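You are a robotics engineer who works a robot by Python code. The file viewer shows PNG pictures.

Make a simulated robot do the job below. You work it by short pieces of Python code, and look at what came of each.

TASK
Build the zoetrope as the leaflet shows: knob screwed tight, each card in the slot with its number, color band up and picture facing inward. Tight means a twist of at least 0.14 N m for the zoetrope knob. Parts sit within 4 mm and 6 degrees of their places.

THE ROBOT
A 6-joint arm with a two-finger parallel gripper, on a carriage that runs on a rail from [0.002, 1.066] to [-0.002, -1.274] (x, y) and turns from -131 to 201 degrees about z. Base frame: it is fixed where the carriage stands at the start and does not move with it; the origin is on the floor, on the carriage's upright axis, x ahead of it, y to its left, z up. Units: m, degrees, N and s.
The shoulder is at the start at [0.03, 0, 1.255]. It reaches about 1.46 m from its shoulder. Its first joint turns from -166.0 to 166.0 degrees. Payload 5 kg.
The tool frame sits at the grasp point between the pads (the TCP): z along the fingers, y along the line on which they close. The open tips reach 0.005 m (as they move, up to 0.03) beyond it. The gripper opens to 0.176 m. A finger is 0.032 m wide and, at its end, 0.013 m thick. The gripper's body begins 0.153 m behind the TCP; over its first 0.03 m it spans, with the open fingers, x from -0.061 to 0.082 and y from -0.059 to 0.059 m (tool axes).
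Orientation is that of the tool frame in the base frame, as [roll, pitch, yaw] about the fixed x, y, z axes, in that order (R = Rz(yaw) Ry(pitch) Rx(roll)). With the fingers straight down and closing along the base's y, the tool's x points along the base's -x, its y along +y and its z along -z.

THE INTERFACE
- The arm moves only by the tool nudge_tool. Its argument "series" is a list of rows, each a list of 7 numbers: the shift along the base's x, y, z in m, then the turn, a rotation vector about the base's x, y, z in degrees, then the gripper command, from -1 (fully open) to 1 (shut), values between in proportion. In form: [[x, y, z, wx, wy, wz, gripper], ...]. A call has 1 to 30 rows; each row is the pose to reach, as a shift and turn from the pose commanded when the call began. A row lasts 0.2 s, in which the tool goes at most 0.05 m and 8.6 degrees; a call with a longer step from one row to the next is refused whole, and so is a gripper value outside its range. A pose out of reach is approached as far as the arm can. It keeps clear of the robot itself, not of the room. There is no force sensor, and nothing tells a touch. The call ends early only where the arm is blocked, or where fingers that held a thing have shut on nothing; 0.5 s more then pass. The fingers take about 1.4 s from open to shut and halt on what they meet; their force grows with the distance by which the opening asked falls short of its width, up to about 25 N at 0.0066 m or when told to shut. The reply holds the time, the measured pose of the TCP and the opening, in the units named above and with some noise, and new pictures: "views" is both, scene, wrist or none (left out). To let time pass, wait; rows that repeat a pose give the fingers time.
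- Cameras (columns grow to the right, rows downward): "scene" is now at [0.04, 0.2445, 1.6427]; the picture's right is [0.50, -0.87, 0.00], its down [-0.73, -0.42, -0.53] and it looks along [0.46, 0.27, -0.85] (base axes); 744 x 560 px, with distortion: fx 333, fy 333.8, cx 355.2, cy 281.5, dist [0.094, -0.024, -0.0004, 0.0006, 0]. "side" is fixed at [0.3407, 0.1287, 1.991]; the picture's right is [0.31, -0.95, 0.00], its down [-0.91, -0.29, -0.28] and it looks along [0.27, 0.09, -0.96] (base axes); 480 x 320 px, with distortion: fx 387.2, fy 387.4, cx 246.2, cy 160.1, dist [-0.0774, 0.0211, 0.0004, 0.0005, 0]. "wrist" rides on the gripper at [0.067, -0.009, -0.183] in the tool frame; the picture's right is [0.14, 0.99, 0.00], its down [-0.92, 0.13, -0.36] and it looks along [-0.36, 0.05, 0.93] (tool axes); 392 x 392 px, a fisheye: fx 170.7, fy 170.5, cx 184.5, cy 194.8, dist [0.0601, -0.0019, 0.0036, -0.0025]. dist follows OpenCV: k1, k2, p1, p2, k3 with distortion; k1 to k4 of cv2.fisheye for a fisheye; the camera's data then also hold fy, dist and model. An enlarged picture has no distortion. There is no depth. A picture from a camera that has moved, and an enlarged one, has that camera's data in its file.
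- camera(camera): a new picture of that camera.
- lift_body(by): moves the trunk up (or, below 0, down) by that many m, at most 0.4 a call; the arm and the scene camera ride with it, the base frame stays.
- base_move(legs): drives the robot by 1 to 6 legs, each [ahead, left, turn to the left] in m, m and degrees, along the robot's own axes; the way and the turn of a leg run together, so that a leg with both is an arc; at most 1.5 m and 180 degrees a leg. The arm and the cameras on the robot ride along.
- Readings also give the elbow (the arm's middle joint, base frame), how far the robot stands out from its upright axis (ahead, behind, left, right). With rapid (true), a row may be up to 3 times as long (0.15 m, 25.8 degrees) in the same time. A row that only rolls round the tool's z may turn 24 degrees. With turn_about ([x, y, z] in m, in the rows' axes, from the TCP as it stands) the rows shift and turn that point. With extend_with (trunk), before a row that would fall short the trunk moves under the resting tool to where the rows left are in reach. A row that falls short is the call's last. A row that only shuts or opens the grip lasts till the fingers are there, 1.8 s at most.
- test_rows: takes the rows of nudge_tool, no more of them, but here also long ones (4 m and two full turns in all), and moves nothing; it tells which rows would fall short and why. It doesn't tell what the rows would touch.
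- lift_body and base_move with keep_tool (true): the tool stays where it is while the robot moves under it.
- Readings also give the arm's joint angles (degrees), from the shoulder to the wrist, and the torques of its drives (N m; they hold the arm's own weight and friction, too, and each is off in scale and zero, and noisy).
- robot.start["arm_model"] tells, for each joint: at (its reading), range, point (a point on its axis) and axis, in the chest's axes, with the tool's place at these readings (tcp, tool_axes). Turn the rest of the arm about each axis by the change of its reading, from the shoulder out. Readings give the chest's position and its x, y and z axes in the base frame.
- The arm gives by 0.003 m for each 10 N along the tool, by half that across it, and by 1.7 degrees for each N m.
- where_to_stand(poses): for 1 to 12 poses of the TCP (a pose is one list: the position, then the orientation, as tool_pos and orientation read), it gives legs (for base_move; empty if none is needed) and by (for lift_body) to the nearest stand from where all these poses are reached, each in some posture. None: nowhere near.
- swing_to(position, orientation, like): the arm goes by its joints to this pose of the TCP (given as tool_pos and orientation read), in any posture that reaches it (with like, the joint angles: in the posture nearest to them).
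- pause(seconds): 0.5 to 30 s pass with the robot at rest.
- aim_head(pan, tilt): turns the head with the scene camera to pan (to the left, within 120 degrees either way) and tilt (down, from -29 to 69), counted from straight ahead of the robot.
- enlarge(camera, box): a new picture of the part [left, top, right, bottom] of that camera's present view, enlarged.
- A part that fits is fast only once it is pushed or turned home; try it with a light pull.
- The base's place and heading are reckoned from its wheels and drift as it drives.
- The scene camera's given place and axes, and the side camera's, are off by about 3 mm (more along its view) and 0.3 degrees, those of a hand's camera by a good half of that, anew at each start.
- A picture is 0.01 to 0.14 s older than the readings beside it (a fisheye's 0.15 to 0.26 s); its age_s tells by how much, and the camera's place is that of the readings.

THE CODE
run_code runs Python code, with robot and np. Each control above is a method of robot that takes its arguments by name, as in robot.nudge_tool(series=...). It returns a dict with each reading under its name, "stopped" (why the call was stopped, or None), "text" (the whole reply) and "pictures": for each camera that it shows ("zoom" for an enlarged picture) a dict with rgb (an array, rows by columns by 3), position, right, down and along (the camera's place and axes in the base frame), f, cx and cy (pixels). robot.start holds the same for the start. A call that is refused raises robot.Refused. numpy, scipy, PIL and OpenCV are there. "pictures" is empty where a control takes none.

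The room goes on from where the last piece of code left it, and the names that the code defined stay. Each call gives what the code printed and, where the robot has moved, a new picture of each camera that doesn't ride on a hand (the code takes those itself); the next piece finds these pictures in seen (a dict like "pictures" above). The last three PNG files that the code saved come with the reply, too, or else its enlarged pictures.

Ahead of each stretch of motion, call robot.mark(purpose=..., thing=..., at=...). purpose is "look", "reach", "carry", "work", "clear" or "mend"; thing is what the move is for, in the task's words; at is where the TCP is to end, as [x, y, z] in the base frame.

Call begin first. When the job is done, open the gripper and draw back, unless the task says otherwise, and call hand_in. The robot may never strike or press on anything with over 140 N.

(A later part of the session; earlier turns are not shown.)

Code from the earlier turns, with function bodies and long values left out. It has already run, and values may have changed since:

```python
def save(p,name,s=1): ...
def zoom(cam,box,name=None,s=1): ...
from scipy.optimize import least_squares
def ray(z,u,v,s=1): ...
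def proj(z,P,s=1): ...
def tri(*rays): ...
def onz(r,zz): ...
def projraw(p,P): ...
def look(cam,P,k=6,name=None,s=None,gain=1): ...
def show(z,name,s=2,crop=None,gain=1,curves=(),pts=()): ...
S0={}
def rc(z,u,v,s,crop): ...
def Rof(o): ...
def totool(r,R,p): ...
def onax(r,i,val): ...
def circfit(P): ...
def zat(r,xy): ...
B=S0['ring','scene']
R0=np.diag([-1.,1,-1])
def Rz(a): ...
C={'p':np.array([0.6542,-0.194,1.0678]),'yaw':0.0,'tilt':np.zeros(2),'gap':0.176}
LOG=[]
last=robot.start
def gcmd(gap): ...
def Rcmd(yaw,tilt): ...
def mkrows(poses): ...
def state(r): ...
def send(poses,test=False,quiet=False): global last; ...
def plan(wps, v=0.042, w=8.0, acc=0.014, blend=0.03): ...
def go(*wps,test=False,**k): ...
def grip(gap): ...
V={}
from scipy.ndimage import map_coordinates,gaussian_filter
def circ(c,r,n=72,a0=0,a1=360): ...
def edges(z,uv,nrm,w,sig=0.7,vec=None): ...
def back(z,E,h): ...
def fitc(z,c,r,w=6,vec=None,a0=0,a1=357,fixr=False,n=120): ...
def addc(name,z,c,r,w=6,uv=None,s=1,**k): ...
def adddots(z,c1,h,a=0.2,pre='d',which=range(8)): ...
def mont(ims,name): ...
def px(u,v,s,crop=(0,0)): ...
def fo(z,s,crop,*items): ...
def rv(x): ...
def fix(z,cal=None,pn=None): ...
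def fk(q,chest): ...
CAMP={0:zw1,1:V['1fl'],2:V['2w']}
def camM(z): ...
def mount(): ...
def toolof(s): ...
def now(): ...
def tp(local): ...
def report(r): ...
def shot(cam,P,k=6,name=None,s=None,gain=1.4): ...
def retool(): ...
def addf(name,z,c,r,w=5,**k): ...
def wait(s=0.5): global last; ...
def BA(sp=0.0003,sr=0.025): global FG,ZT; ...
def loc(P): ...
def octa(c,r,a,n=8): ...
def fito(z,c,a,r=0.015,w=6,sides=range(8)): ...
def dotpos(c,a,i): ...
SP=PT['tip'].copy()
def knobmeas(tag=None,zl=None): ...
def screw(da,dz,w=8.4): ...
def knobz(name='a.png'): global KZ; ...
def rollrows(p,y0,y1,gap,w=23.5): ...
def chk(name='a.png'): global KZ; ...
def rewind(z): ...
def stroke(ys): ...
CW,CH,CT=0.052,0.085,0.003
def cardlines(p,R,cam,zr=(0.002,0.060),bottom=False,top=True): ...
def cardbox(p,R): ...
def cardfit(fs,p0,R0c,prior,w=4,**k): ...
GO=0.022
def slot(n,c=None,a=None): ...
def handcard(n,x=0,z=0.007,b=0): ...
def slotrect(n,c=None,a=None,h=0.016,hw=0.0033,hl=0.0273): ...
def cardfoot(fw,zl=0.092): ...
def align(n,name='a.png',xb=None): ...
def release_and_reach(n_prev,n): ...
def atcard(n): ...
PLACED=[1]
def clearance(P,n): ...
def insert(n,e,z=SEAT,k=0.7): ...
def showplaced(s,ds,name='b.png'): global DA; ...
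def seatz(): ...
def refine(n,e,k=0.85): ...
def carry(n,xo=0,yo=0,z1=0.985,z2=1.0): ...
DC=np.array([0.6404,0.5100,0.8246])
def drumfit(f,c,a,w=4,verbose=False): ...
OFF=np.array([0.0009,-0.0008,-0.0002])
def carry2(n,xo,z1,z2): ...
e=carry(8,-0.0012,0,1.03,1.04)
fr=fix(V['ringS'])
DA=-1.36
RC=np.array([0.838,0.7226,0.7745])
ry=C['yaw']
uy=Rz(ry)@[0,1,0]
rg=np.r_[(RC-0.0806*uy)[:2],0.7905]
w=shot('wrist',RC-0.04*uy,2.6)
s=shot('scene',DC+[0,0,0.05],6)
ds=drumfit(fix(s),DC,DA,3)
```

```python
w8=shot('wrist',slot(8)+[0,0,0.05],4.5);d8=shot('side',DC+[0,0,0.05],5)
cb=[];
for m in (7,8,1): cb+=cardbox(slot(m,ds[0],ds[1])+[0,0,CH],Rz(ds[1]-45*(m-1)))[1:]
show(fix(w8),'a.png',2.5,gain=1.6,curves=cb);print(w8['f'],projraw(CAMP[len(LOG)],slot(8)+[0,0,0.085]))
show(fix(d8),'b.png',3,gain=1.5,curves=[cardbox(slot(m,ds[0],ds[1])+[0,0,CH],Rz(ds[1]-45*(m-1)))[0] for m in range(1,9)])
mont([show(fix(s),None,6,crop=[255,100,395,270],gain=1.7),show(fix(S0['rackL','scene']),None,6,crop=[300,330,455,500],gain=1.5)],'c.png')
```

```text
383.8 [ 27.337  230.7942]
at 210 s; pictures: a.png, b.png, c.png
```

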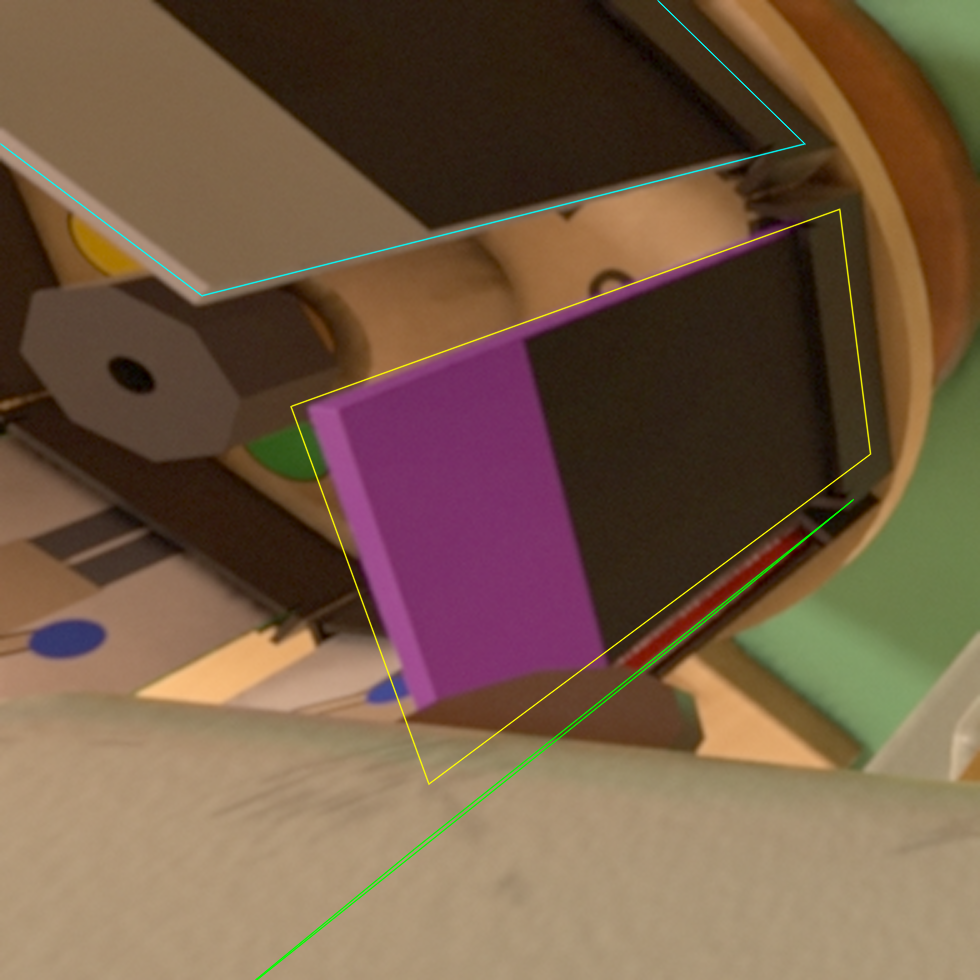

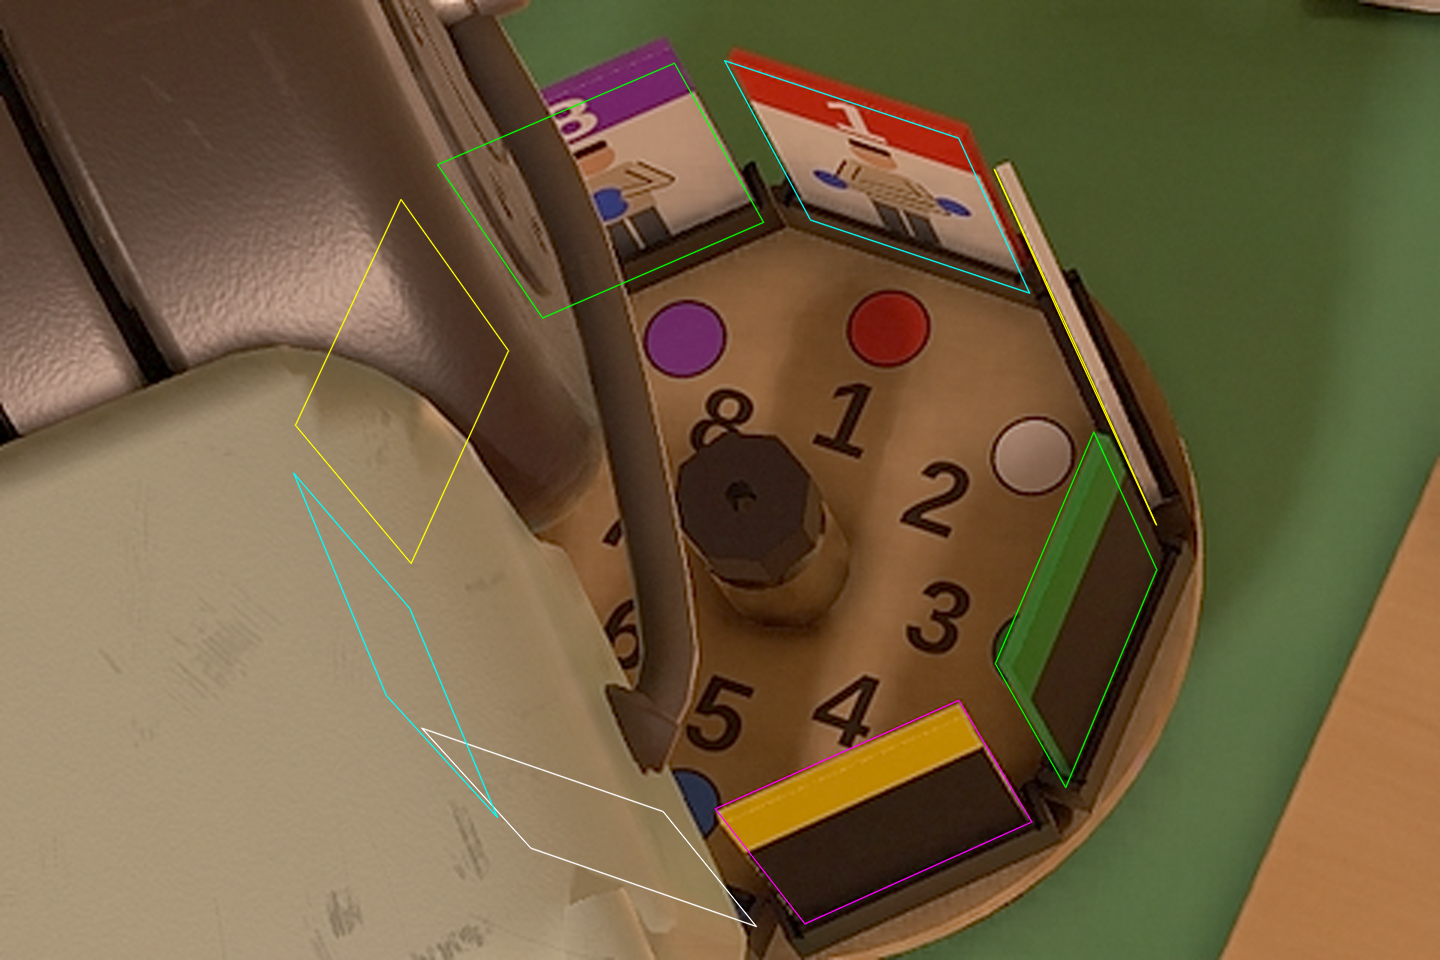

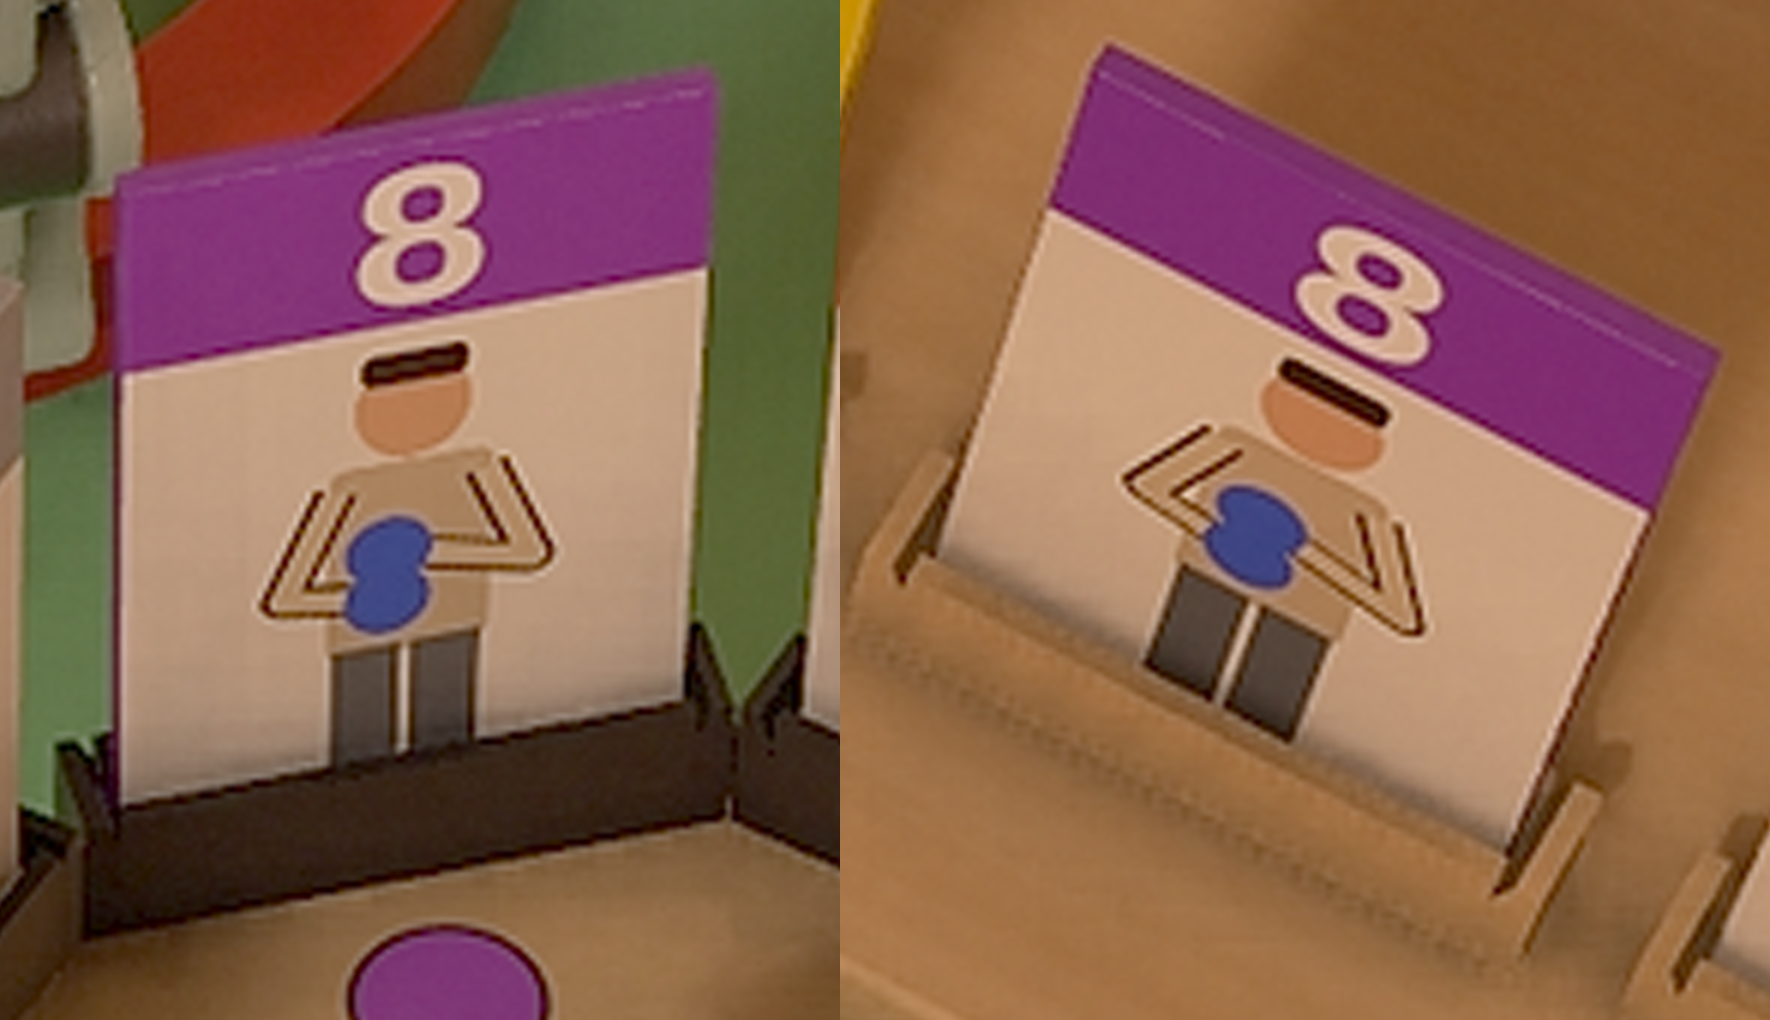

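```python
R8=Rz(ds[1]+45);p8=slot(8,ds[0],ds[1])+[0,0,CH]
P=tri(ray(fix(w8),337,408,2.5),ray(fix(s),*px(118,176,6,(255,100))));print(R8.T@(P[0]-p8)*1000,P[1])
print(cardfit([fix(s),fix(w8)],p8+R8@[0.003,0,0],R8@rv([0,np.radians(2),0]),[3,2,3,2,3,2],w=5)[2:])
def ringfit(fs,c,n=(0,0),w=4,prior=(5,5,3,3,3),skip=None):
    # silhouette edges only: top edge where the wall is hidden, bottom edge where it shows
    x=np.r_[np.array(c)*1000,n];x0=x.copy()
    def pts(x,r,h,t): return x[:3]/1000+np.c_[r*np.cos(t),r*np.sin(t),h]@rv(np.radians([x[3],x[4],0])).T
    for ww in (w,max(2.5,w/2),2):
        M=[]
        for f in fs:
            t=np.radians(np.arange(0,360,2.));u=np.c_[np.cos(t),np.sin(t),0*t]
            for r,sg,H in ((0.0922,1,0.0165),(0.0708,-1,0.0054)):
                vis=((f['position']-pts(x,r,0*t,t))*u).sum(1)*sg>0;h=np.where(vis,-H,0)
                uv=proj(f,pts(x,r,h,t));tg=proj(f,pts(x,r,h,t+0.01))-uv;nr=np.c_[tg[:,1],-tg[:,0]];nr/=np.linalg.norm(nr,axis=1)[:,None]
                nr*=np.sign(((proj(f,pts(x,r+sg*0.001,h,t))-uv)*nr).sum(1))[:,None]
                im=f['rgb'].astype(float);red=(im[...,0]-im[...,1])/(im[...,0]+im[...,1]+8)
                E,g,ok=edges(f,uv,nr,ww)
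                ins=map_coordinates(red,(E-2.5*nr).T[::-1],order=1);out=map_coordinates(red,(E+2.5*nr).T[::-1],order=1)
                ok&=(ins>0.5)&(out<0.45)
                M.append((f,r,h[ok],t[ok],E[ok],nr[ok],np.where(vis[ok],0.5,1)))
        def res(x): return np.r_[np.concatenate([((proj(f,pts(x,r,h,t))-E)*nr).sum(1)*wt for f,r,h,t,E,nr,wt in M]),(x-x0)/np.array(prior)]
        s=least_squares(res,x,loss='soft_l1',f_scale=0.4);x=s.x
    return x[:3]/1000,x[3:],len(s.fun),float(np.median(abs(s.fun)))
rf=ringfit([fix(w)],RC);print(rf,loc(rf[0]));print(ringfit([fix(V['ringS'])],RC))
```

```text
[ 4.8742 25.4353 -0.9949] [np.float64(0.27), np.float64(0.27)]
(array([ 0.0934, -0.5571,  0.0694, -0.027 , -0.1124,  0.1718]), 0.625)
(array([0.8377, 0.7222, 0.7752]), array([-0.0951,  0.1049]), 292, 0.14572035898160257) [-0.0005  0.078   0.041 ]
(array([0.8375, 0.7223, 0.775 ]), array([-0.0133, -0.0271]), 337, 0.10364485081866745)
at 210 s; pictures: none, as the robot has not moved
```

```python
go(dict(p=np.r_[(C['p']-0.0015*uy)[:2],0.7905],gap=0.036))
grip(0.012)
assert 0.019<last['finger_gap']<0.026
w=shot('wrist',RC-0.025*uy,2.4);rf=ringfit([fix(w)],rf[0]);rl=loc(rf[0]);print(rf,rl)
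RT=np.array([0.6405,0.5099,0.9150])+0.001*uy
tg=RT-Rz(ry)@R0@rl;print(tg)
robot.mark(purpose='carry',thing='ring',at=list(tg))
go(dict(p=C['p']+[-0.01,-0.01,0.185],blend=0.05),dict(p=tg-OFF+[0,0,0.05],blend=0.02),dict(p=tg-OFF+[0,0,0.019]),v=0.032,acc=0.009)
wait()
def ringlook(name='a.png'):
    w=shot('wrist',tp(rl)-0.025*uy,2.4);s=shot('scene',DC+[0,0,0.06],6);d=shot('wrist',DC,4.5)
    rw=ringfit([fix(w)],tp(rl));dr=drumfit(fix(d),DC,DA,5);rs=ringfit([fix(s)],rw[0],rw[1],prior=(5,5,0.05,3,3));ds=drumfit(fix(s),DC,DA,3)
    print('ring wrist',rw,loc(rw[0]),'\ndrum wrist',dr,'\nring scene',rs,'\ndrum scene',ds)
    if dr: print('ring-drum',np.round((rw[0]-dr[0])*1000,1),'tool',np.round(now()[1].T@(rw[0]-dr[0])*1000,1))
    mont([show(fix(w),None,2,gain=1.4),show(s,None,2,crop=[172,86,572,478],gain=1.5)],name);return rw,dr
rw,dr=ringlook()
```

```text
st 128 t 210.8 pos [0.7782 0.6666 0.791 ] err mm [ 0.6 -0.3  0.5] yaw -46.55 tilt [-0.03  0.11] gap 0.0355 stopped None
  q [-41.7, 71.8, 0.0, 61.7, -0.1, 46.7, 88.3] tau [0.96, -61.78, 3.02, -15.81, -0.01, -0.01, 0.32] chest 1.2563
st 129 t 211.5 pos [0.7781 0.6666 0.7909] err mm [ 0.6 -0.3  0.4] yaw -46.56 tilt [-0.05  0.1 ] gap 0.022 stopped None
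  q [-41.7, 71.8, 0.0, 61.7, -0.1, 46.6, 88.4] tau [1.88, -62.24, 0.65, -14.49, 0.15, -0.13, -0.05] chest 1.2563
(array([0.8366, 0.722 , 0.7752]), array([-0.1856,  0.109 ]), 269, 0.17478847572713363) [0.     0.0806 0.0155]
[0.5828 0.4551 0.9305]
st 130 t 215.8 pos [0.582  0.4556 0.949 ] err mm [ 0.  -0.3 -0.7] yaw -46.64 tilt [-0.23  0.16] gap 0.022 stopped None
  q [-39.6, 43.9, 0.0, 111.9, -0.2, 24.4, 86.4] tau [1.01, -45.48, 1.99, -10.23, -0.08, 0.14, 0.0] chest 1.2563
st 131 t 216.3 pos [0.584  0.4562 0.9487] err mm [ 2.   0.3 -1.1] yaw -46.55 tilt [-0.08  0.18] gap 0.022 stopped None
  q [-39.5, 43.9, 0.0, 111.9, -0.2, 24.4, 86.3] tau [-1.08, -45.5, -0.37, -8.21, -0.2, 0.3, 0.24] chest 1.2563
ring wrist (array([0.6427, 0.5118, 0.9316]), array([-0.122 , -0.3274]), 266, 0.2328990668092284) [-0.      0.0809  0.0168] 
drum wrist (array([0.6423, 0.5108, 0.8253]), -1.47, [1, 6, 7, 8], 0.03) 
ring scene (array([0.6411, 0.5111, 0.9316]), array([-0.0171, -0.0583]), 212, 0.1531086125013396) 
drum scene None
ring-drum [  0.4   1.  106.3] tool [   0.6    0.6 -106.3]
at 216 s; pictures: scene, side, a.png
```

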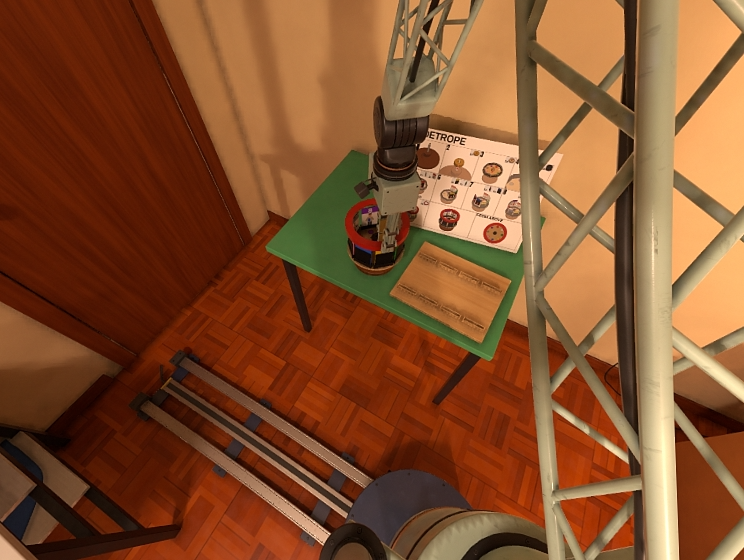

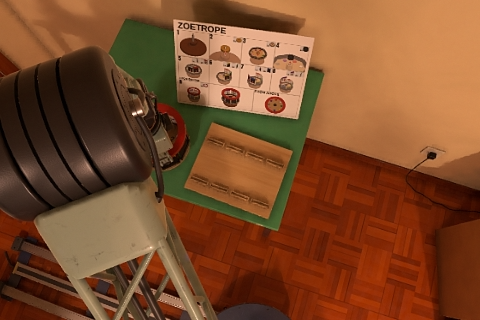

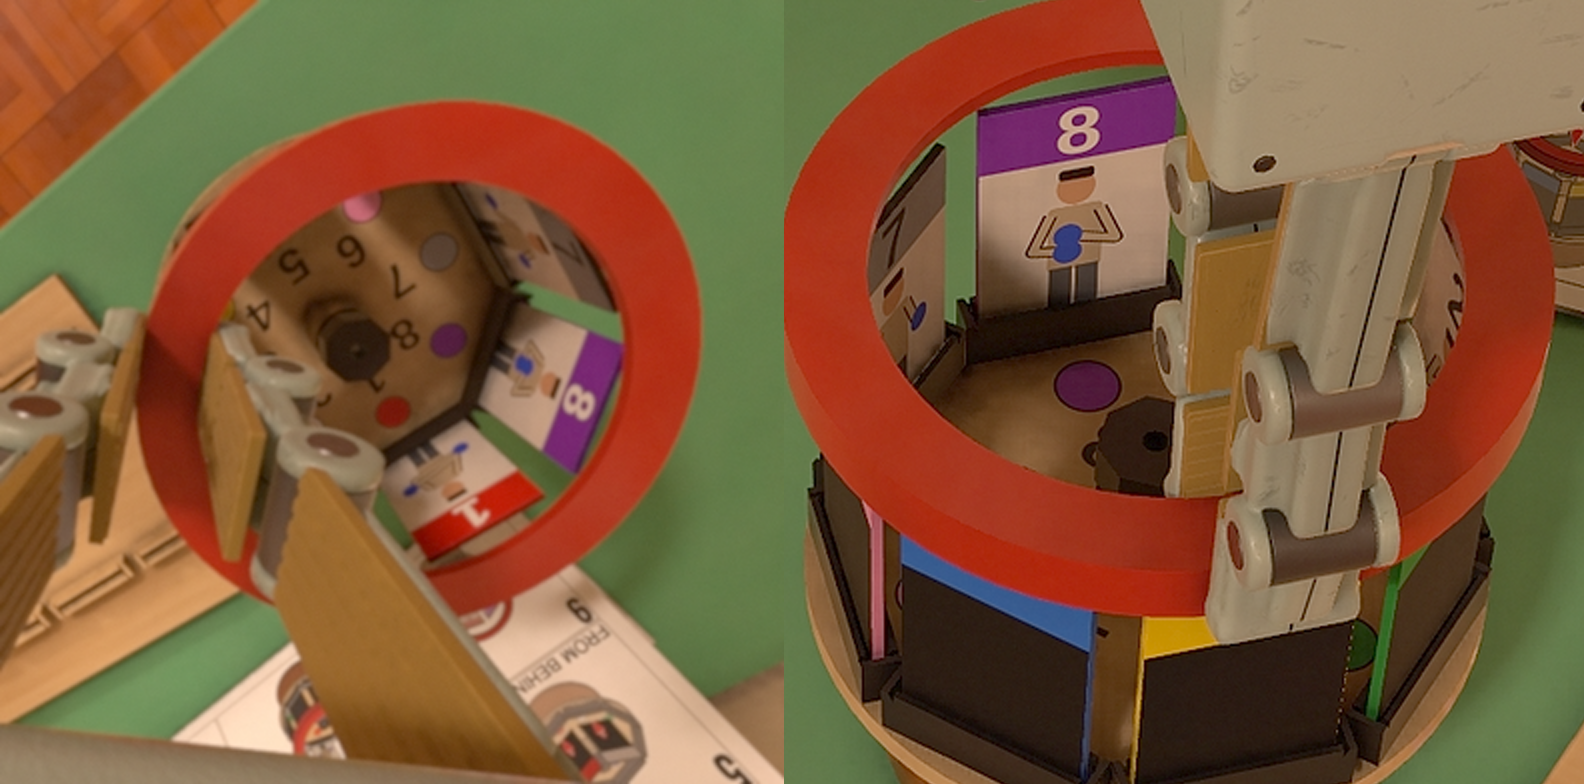

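```python
ux=Rz(ry)@R0@[1,0,0];d=0.0007*uy-0.0004*ux
go(dict(p=C['p']+d-[0,0,0.003],blend=0.001),dict(p=C['p']+d-[0,0,0.011]),v=0.004,acc=0.002)
wait();rl=np.array([0,0.0809,0.0165]);rw,dr=ringlook()
```

```text
st 132 t 217.3 pos [0.5829 0.455  0.939 ] err mm [ 0.2 -1.1  0.3] yaw -46.62 tilt [-0.08  0.24] gap 0.022 stopped None
  q [-39.5, 44.7, 0.0, 111.9, -0.2, 23.6, 86.2] tau [1.99, -47.26, 1.6, -8.56, -0.08, 0.21, 0.19] chest 1.2563
st 133 t 217.8 pos [0.5829 0.455  0.9393] err mm [ 0.2 -1.1  0.6] yaw -46.62 tilt [-0.07  0.24] gap 0.022 stopped None
  q [-39.5, 44.7, 0.0, 111.9, -0.2, 23.6, 86.2] tau [-0.37, -46.58, 0.43, -9.12, -0.24, 0.01, 0.08] chest 1.2563
ring wrist (array([0.6417, 0.5104, 0.9222]), array([-0.0244, -0.277 ]), 237, 0.20829920049987544) [-0.0001  0.0808  0.0168] 
drum wrist (array([0.6402, 0.5102, 0.8254]), -1.56, [1, 6, 7, 8], 0.04) 
ring scene (array([0.6415, 0.5101, 0.9222]), array([-0.0043,  0.0578]), 207, 0.14321794934835894) 
drum scene None
ring-drum [ 1.5  0.2 96.8] tool [ -0.7   0.9 -96.8]
at 218 s; pictures: scene, side, a.png
```

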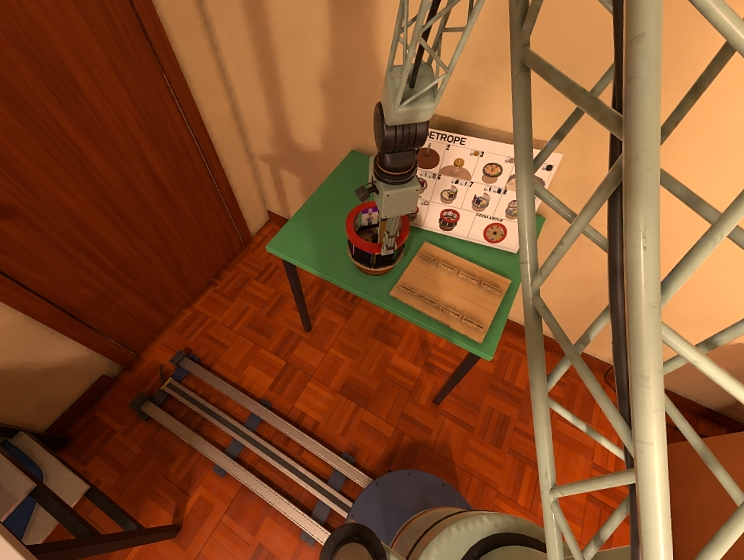

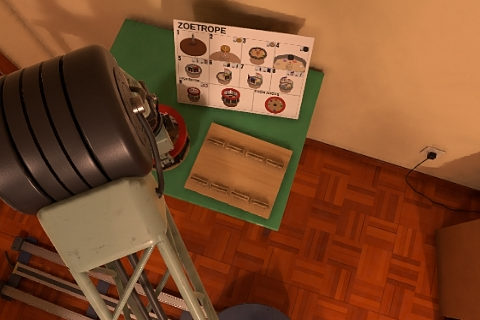

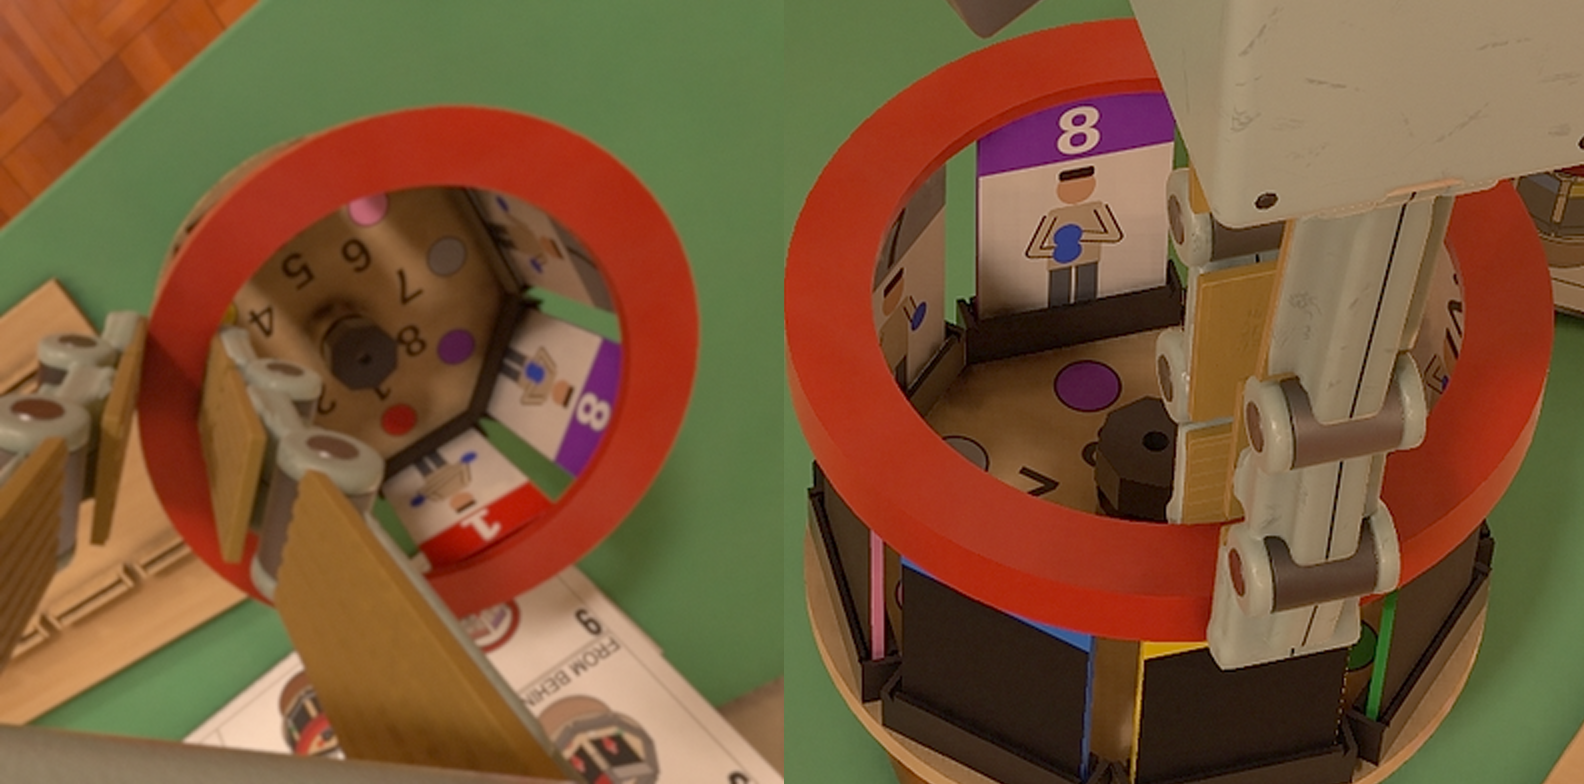

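```python
go(dict(p=C['p']+[-0.001,-0.0003,-0.0082]),v=0.004,acc=0.002)
wait();rw,dr=ringlook()
```

```text
st 134 t 219.0 pos [0.5831 0.4554 0.9298] err mm [ 1.3 -0.4 -0.7] yaw -46.60 tilt [-0.1   0.27] gap 0.022 stopped None
  q [-39.5, 45.3, 0.0, 111.9, -0.2, 23.0, 86.3] tau [0.59, -46.39, 1.91, -7.44, 0.07, 0.14, -0.07] chest 1.2563
st 135 t 219.5 pos [0.583  0.4553 0.9299] err mm [ 1.3 -0.4 -0.6] yaw -46.61 tilt [-0.09  0.25] gap 0.022 stopped None
  q [-39.5, 45.3, 0.0, 111.9, -0.2, 23.0, 86.3] tau [0.62, -46.5, 3.15, -8.87, -0.19, 0.0, 0.2] chest 1.2563
ring wrist (array([0.6418, 0.5109, 0.9129]), array([-0.2398, -0.3698]), 234, 0.2318379076249089) [-0.      0.0809  0.0167] 
drum wrist (array([0.6405, 0.5096, 0.8239]), -1.54, [1, 6, 7, 8], 0.04) 
ring scene (array([0.6423, 0.5115, 0.9129]), array([ 0.1471, -0.079 ]), 217, 0.2003864235833553) 
drum scene (array([0.6404, 0.5101, 0.8246]), -1.58, [7, 8], 0.05)
ring-drum [ 1.2  1.3 88.9] tool [  0.3   1.4 -88.9]
at 220 s; pictures: scene, side, a.png
```

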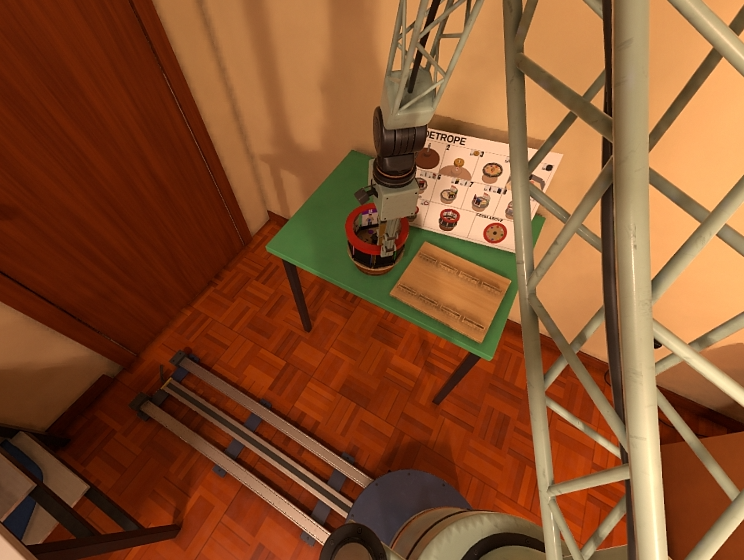

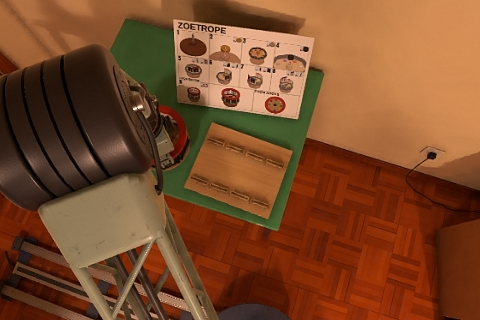

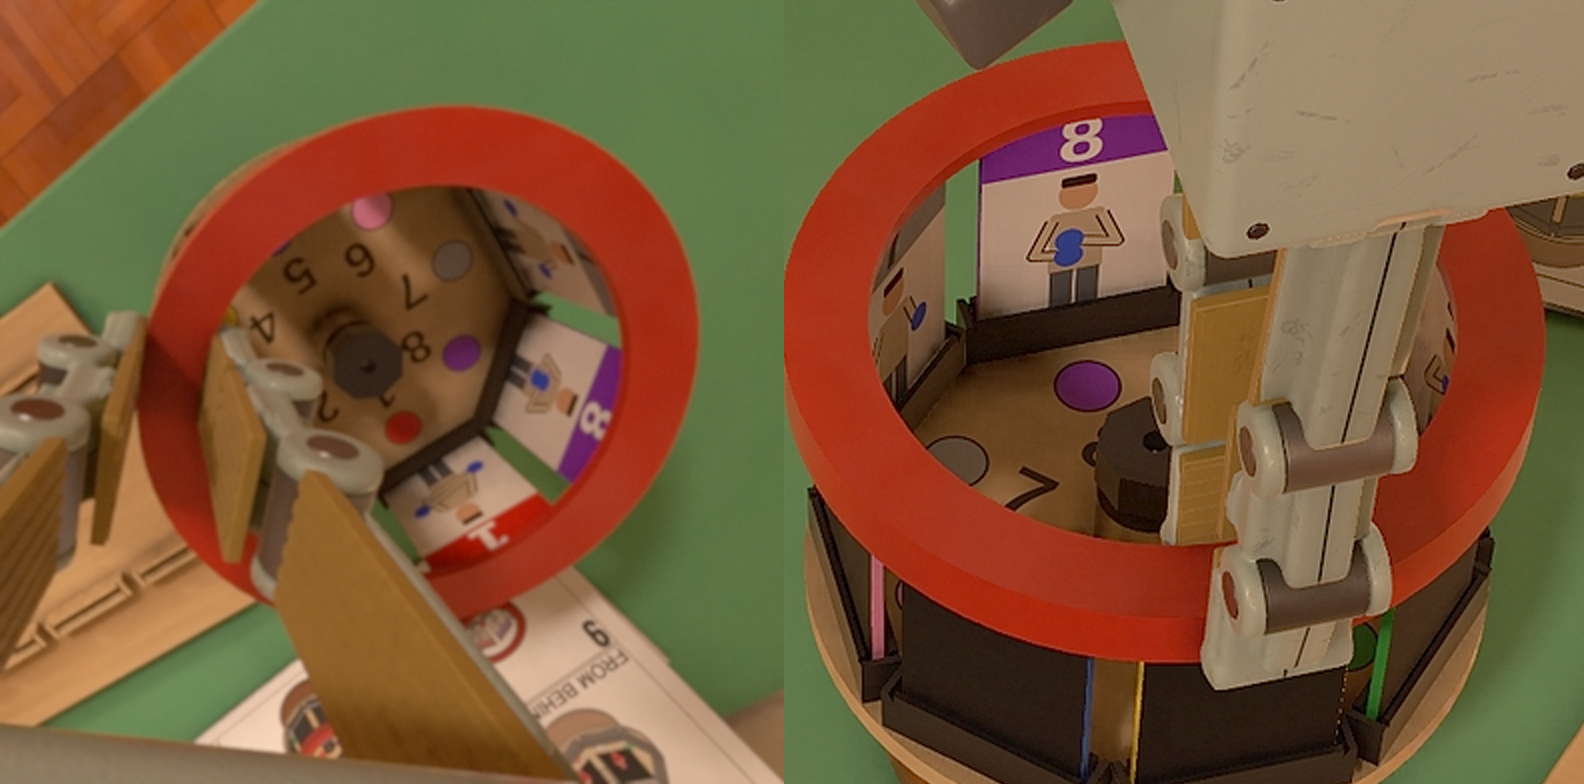

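```python
robot.mark(purpose='work',thing='ring',at=list(C['p']+OFF-[0,0,0.002]))
go(dict(p=C['p']-0.0008*uy+[0,0,-0.0025]),v=0.004,acc=0.002)
wait();rw,dr=ringlook()
```

```text
st 136 t 220.3 pos [0.582  0.4551 0.93  ] err mm [ 0.9 -0.2  2. ] yaw -46.60 tilt [ 0.08 -0.1 ] gap 0.022 stopped None
  q [-39.5, 45.3, 0.0, 112.3, -0.2, 22.3, 86.3] tau [-0.24, -43.23, 1.8, -7.13, 0.56, 0.24, 0.24] chest 1.2564
st 137 t 220.8 pos [0.582  0.4551 0.93  ] err mm [ 0.9 -0.1  2. ] yaw -46.62 tilt [ 0.12 -0.14] gap 0.022 stopped None
  q [-39.5, 45.3, 0.0, 112.4, -0.2, 22.2, 86.3] tau [1.06, -43.39, 3.39, -8.29, -0.01, 0.22, 0.08] chest 1.2563
ring wrist (array([0.6409, 0.5107, 0.9138]), array([ 0.0757, -0.8085]), 230, 0.23996299356224723) [-0.      0.0809  0.0165] 
drum wrist (array([0.6409, 0.5101, 0.826 ]), -1.54, [1, 6, 7, 8], 0.07) 
ring scene (array([0.6402, 0.5102, 0.9138]), array([ 0.3982, -0.3223]), 210, 0.14555919434307468) 
drum scene (array([0.6409, 0.5103, 0.8246]), -1.6, [7, 8], 0.12)
ring-drum [-0.   0.5 87.8] tool [  0.4   0.6 -87.8]
at 221 s; pictures: scene, side, a.png
```

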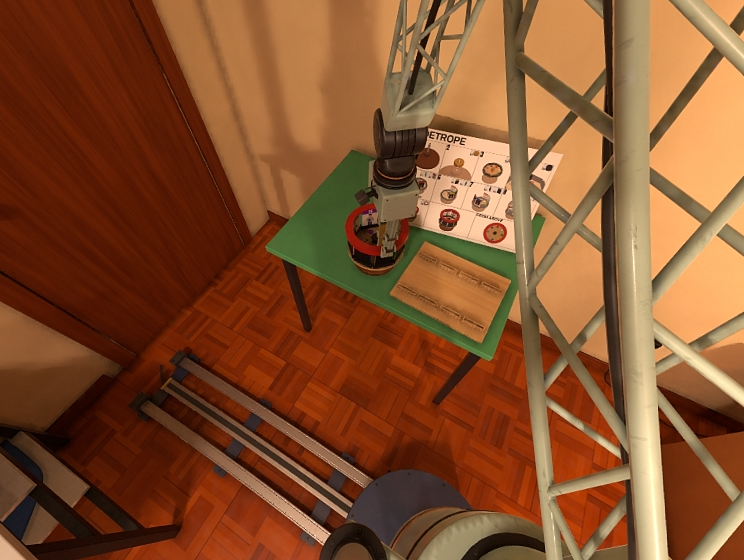

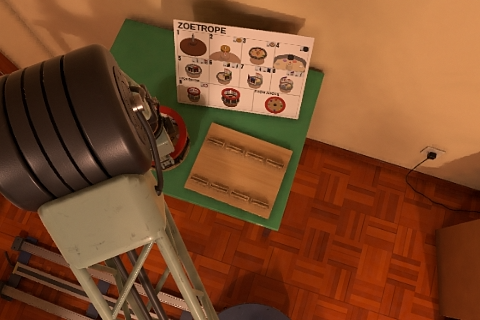

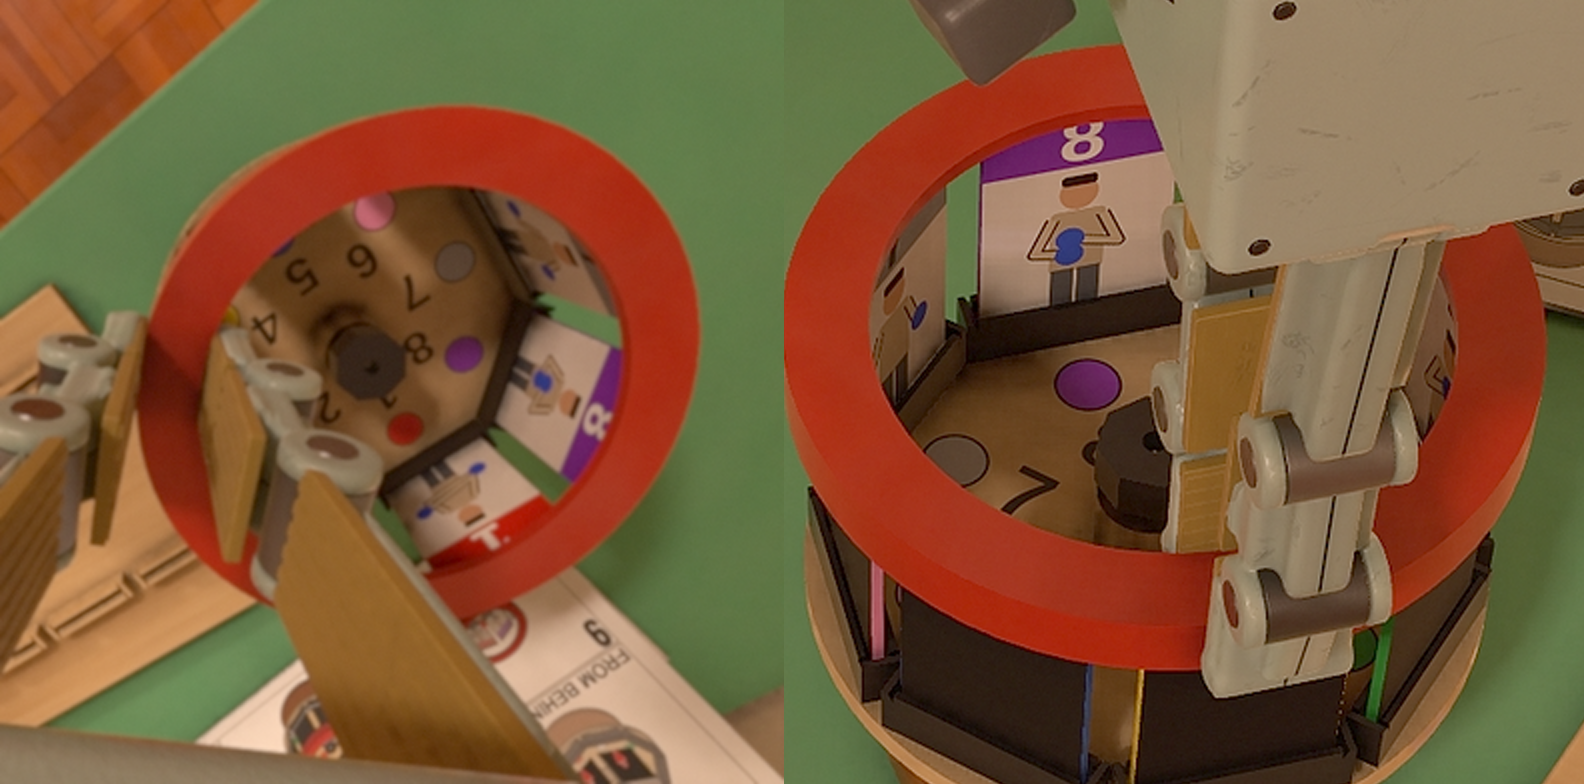

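```python
end=np.array([0.58,0.24,1.06])
robot.mark(purpose='clear',thing='ring',at=list(end))
grip(0.046)
go(dict(p=np.r_[C['p'][:2],1.01],blend=0.04),dict(p=end,gap=0.09))
wait(1.0)
s=shot('scene',DC+[0,0,0.04],6);d=shot('side',DC+[0,0,0.05],5);w=shot('wrist',DC+[0,0,0.03],3.5)
print('ring',ringfit([fix(s),fix(d)],[0.6405,0.51,0.9135]),ringfit([fix(w)],[0.6405,0.51,0.9135],w=5))
ds=drumfit(fix(s),DC,DA,3);dd=drumfit(fix(d),DC,DA,3);print(ds,dd)
print('knob',fito(fix(d),[*SP[:2],0.868],13.5,w=2.5),fito(fix(V['ds']),[*SP[:2],0.868],13.5,w=2.5))
show(s,'a.png',2.4,crop=[160,50,590,520],gain=1.6);show(d,'b.png',2.6,gain=1.7);show(w,'c.png',2.5,gain=1.6);
```

```text
st 138 t 221.6 pos [0.5812 0.4554 0.9277] err mm [ 0.   0.2 -0.4] yaw -46.64 tilt [ 0.25 -0.19] gap 0.0463 stopped None
  q [-39.5, 45.4, 0.0, 112.4, -0.2, 22.0, 86.3] tau [1.67, -46.92, 1.19, -8.07, 0.1, 0.23, 0.01] chest 1.2563
st 139 t 224.0 pos [0.581  0.241  1.0619] err mm [1.  1.  1.9] yaw -46.64 tilt [ 0.44 -0.06] gap 0.0887 stopped None
  q [-23.4, 29.3, 0.0, 125.3, 0.8, 25.1, 69.1] tau [-0.37, -38.28, 2.76, -9.27, 0.34, 0.12, -0.33] chest 1.2563
st 140 t 225.0 pos [0.5819 0.2415 1.0596] err mm [ 1.9  1.5 -0.4] yaw -46.51 tilt [ 0.08 -0.07] gap 0.0887 stopped None
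  q [-23.6, 29.4, 0.0, 125.1, 0.0, 25.4, 70.1] tau [-0.08, -37.39, 0.97, -8.37, 0.03, 0.14, 0.03] chest 1.2563
ring (array([0.6406, 0.5106, 0.9139]), array([-0.0026,  0.002 ]), 330, 0.15643079454893588) (array([0.6419, 0.5104, 0.9133]), array([-0.3866,  0.359 ]), 335, 0.2035354706019728)
(array([0.6406, 0.51  , 0.8246]), -1.62, [1, 7, 8], 0.13) None
knob (array([0.6407, 0.5106, 0.868 ]), np.float64(0.01450445070313173), np.float64(18.30309161991163), 0.3958333333333333) (array([0.641, 0.51 , 0.868]), np.float64(0.014990437382746986), np.float64(13.572027055797562), 0.84375)
at 225 s; pictures: scene, side, a.png, b.png, c.png
```

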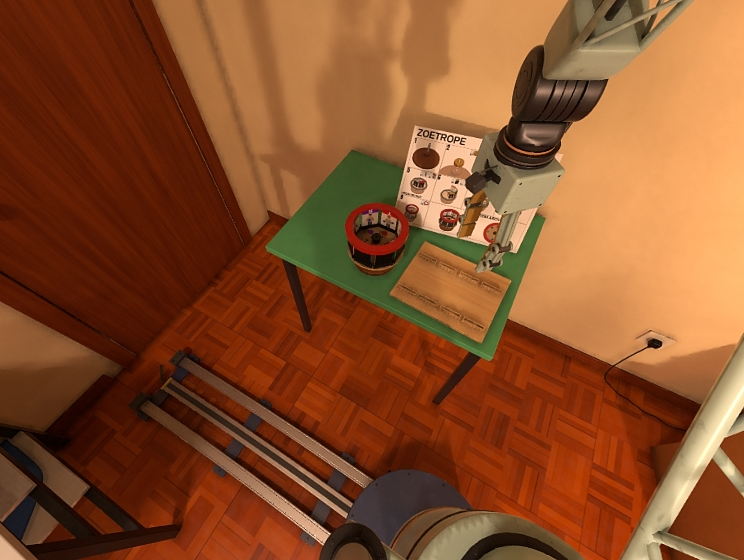

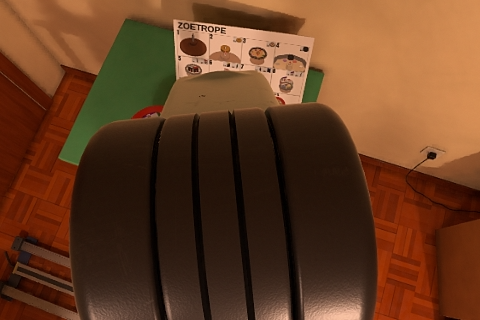

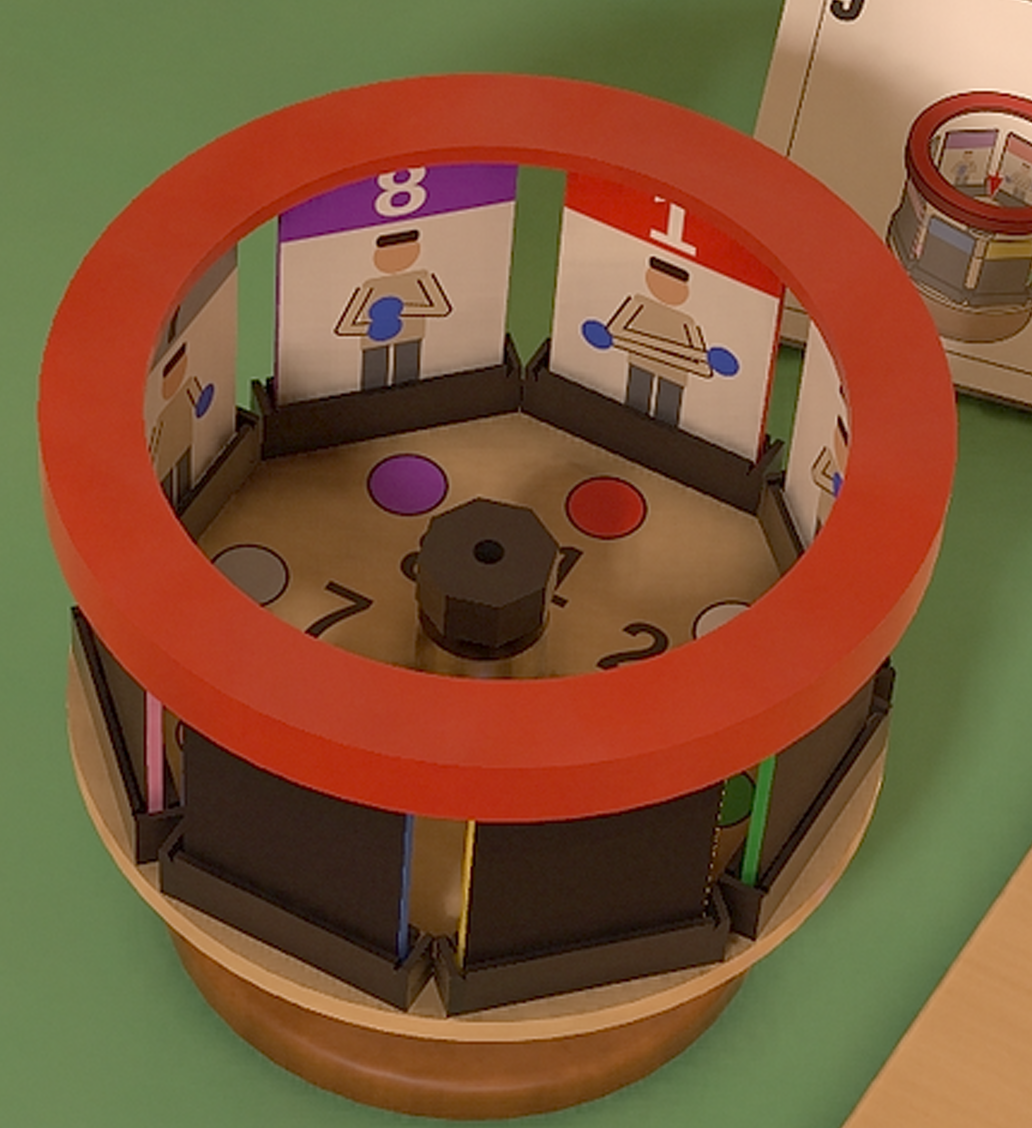

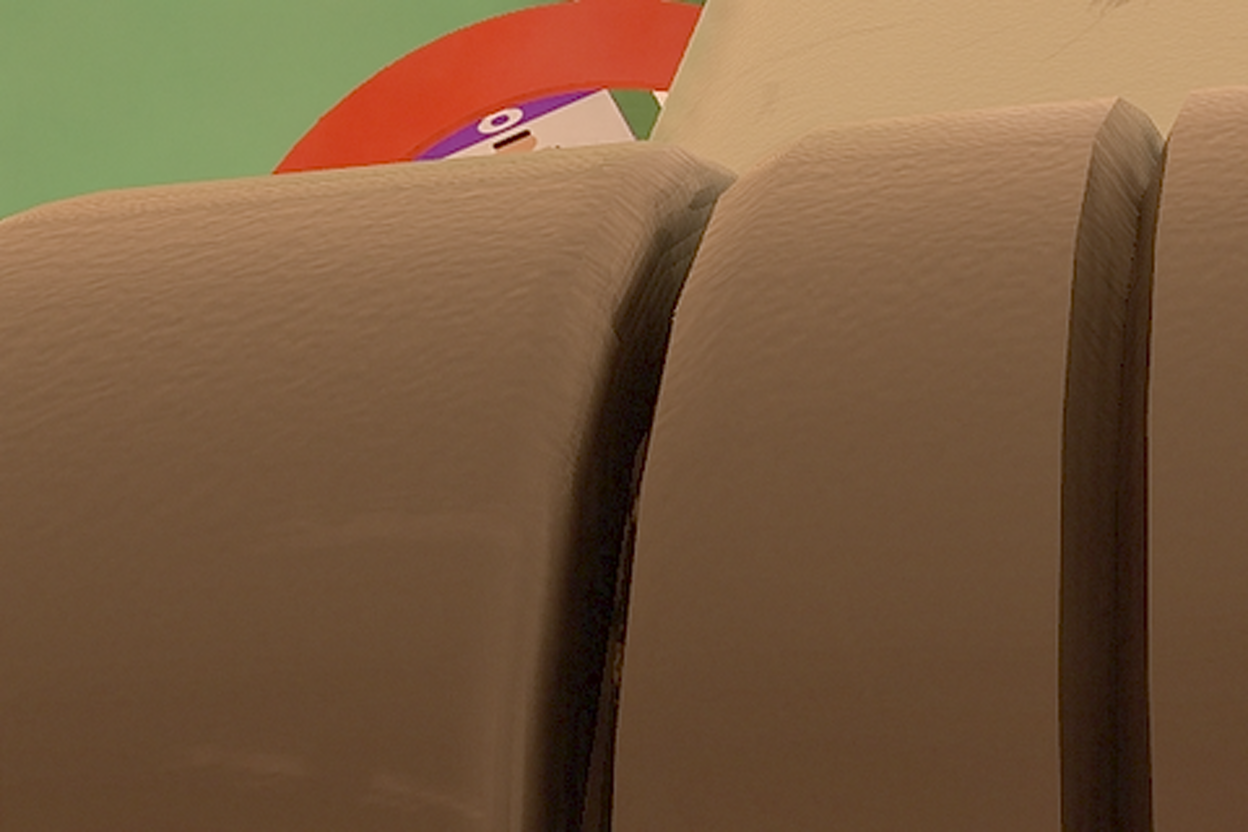

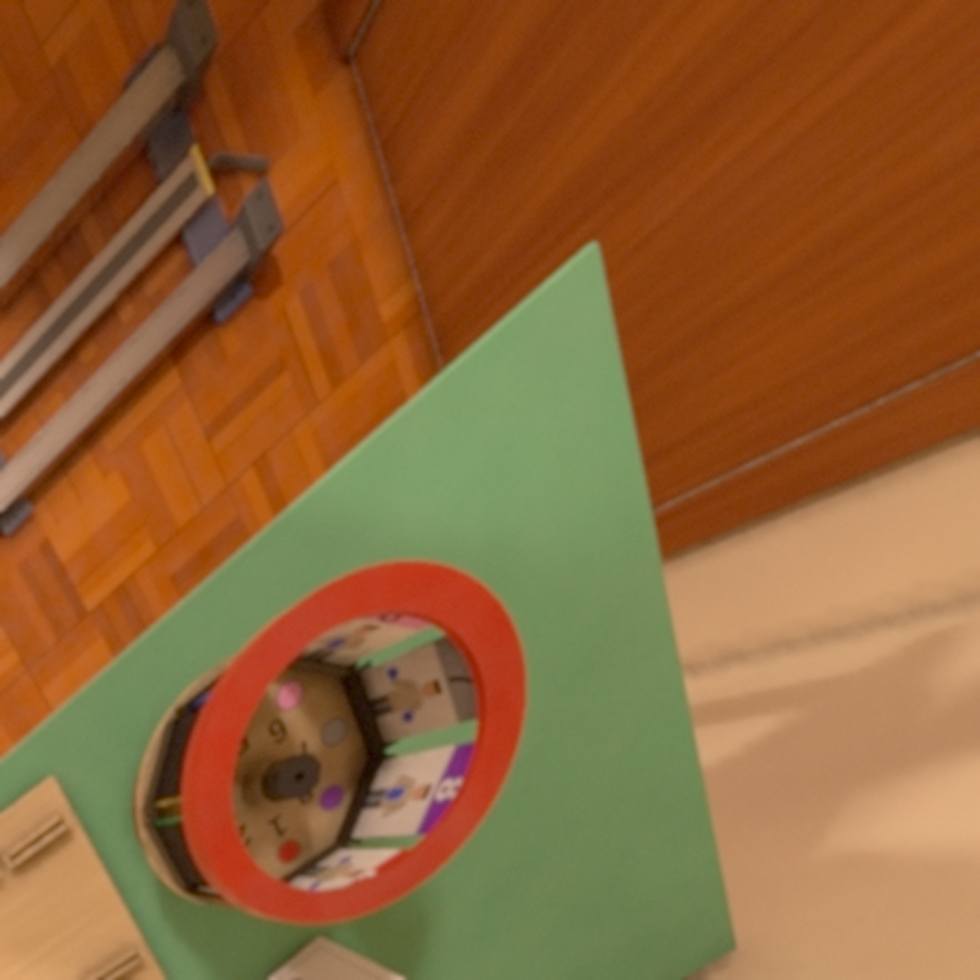

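Request:
hand_in()

```text
Handed in.
```

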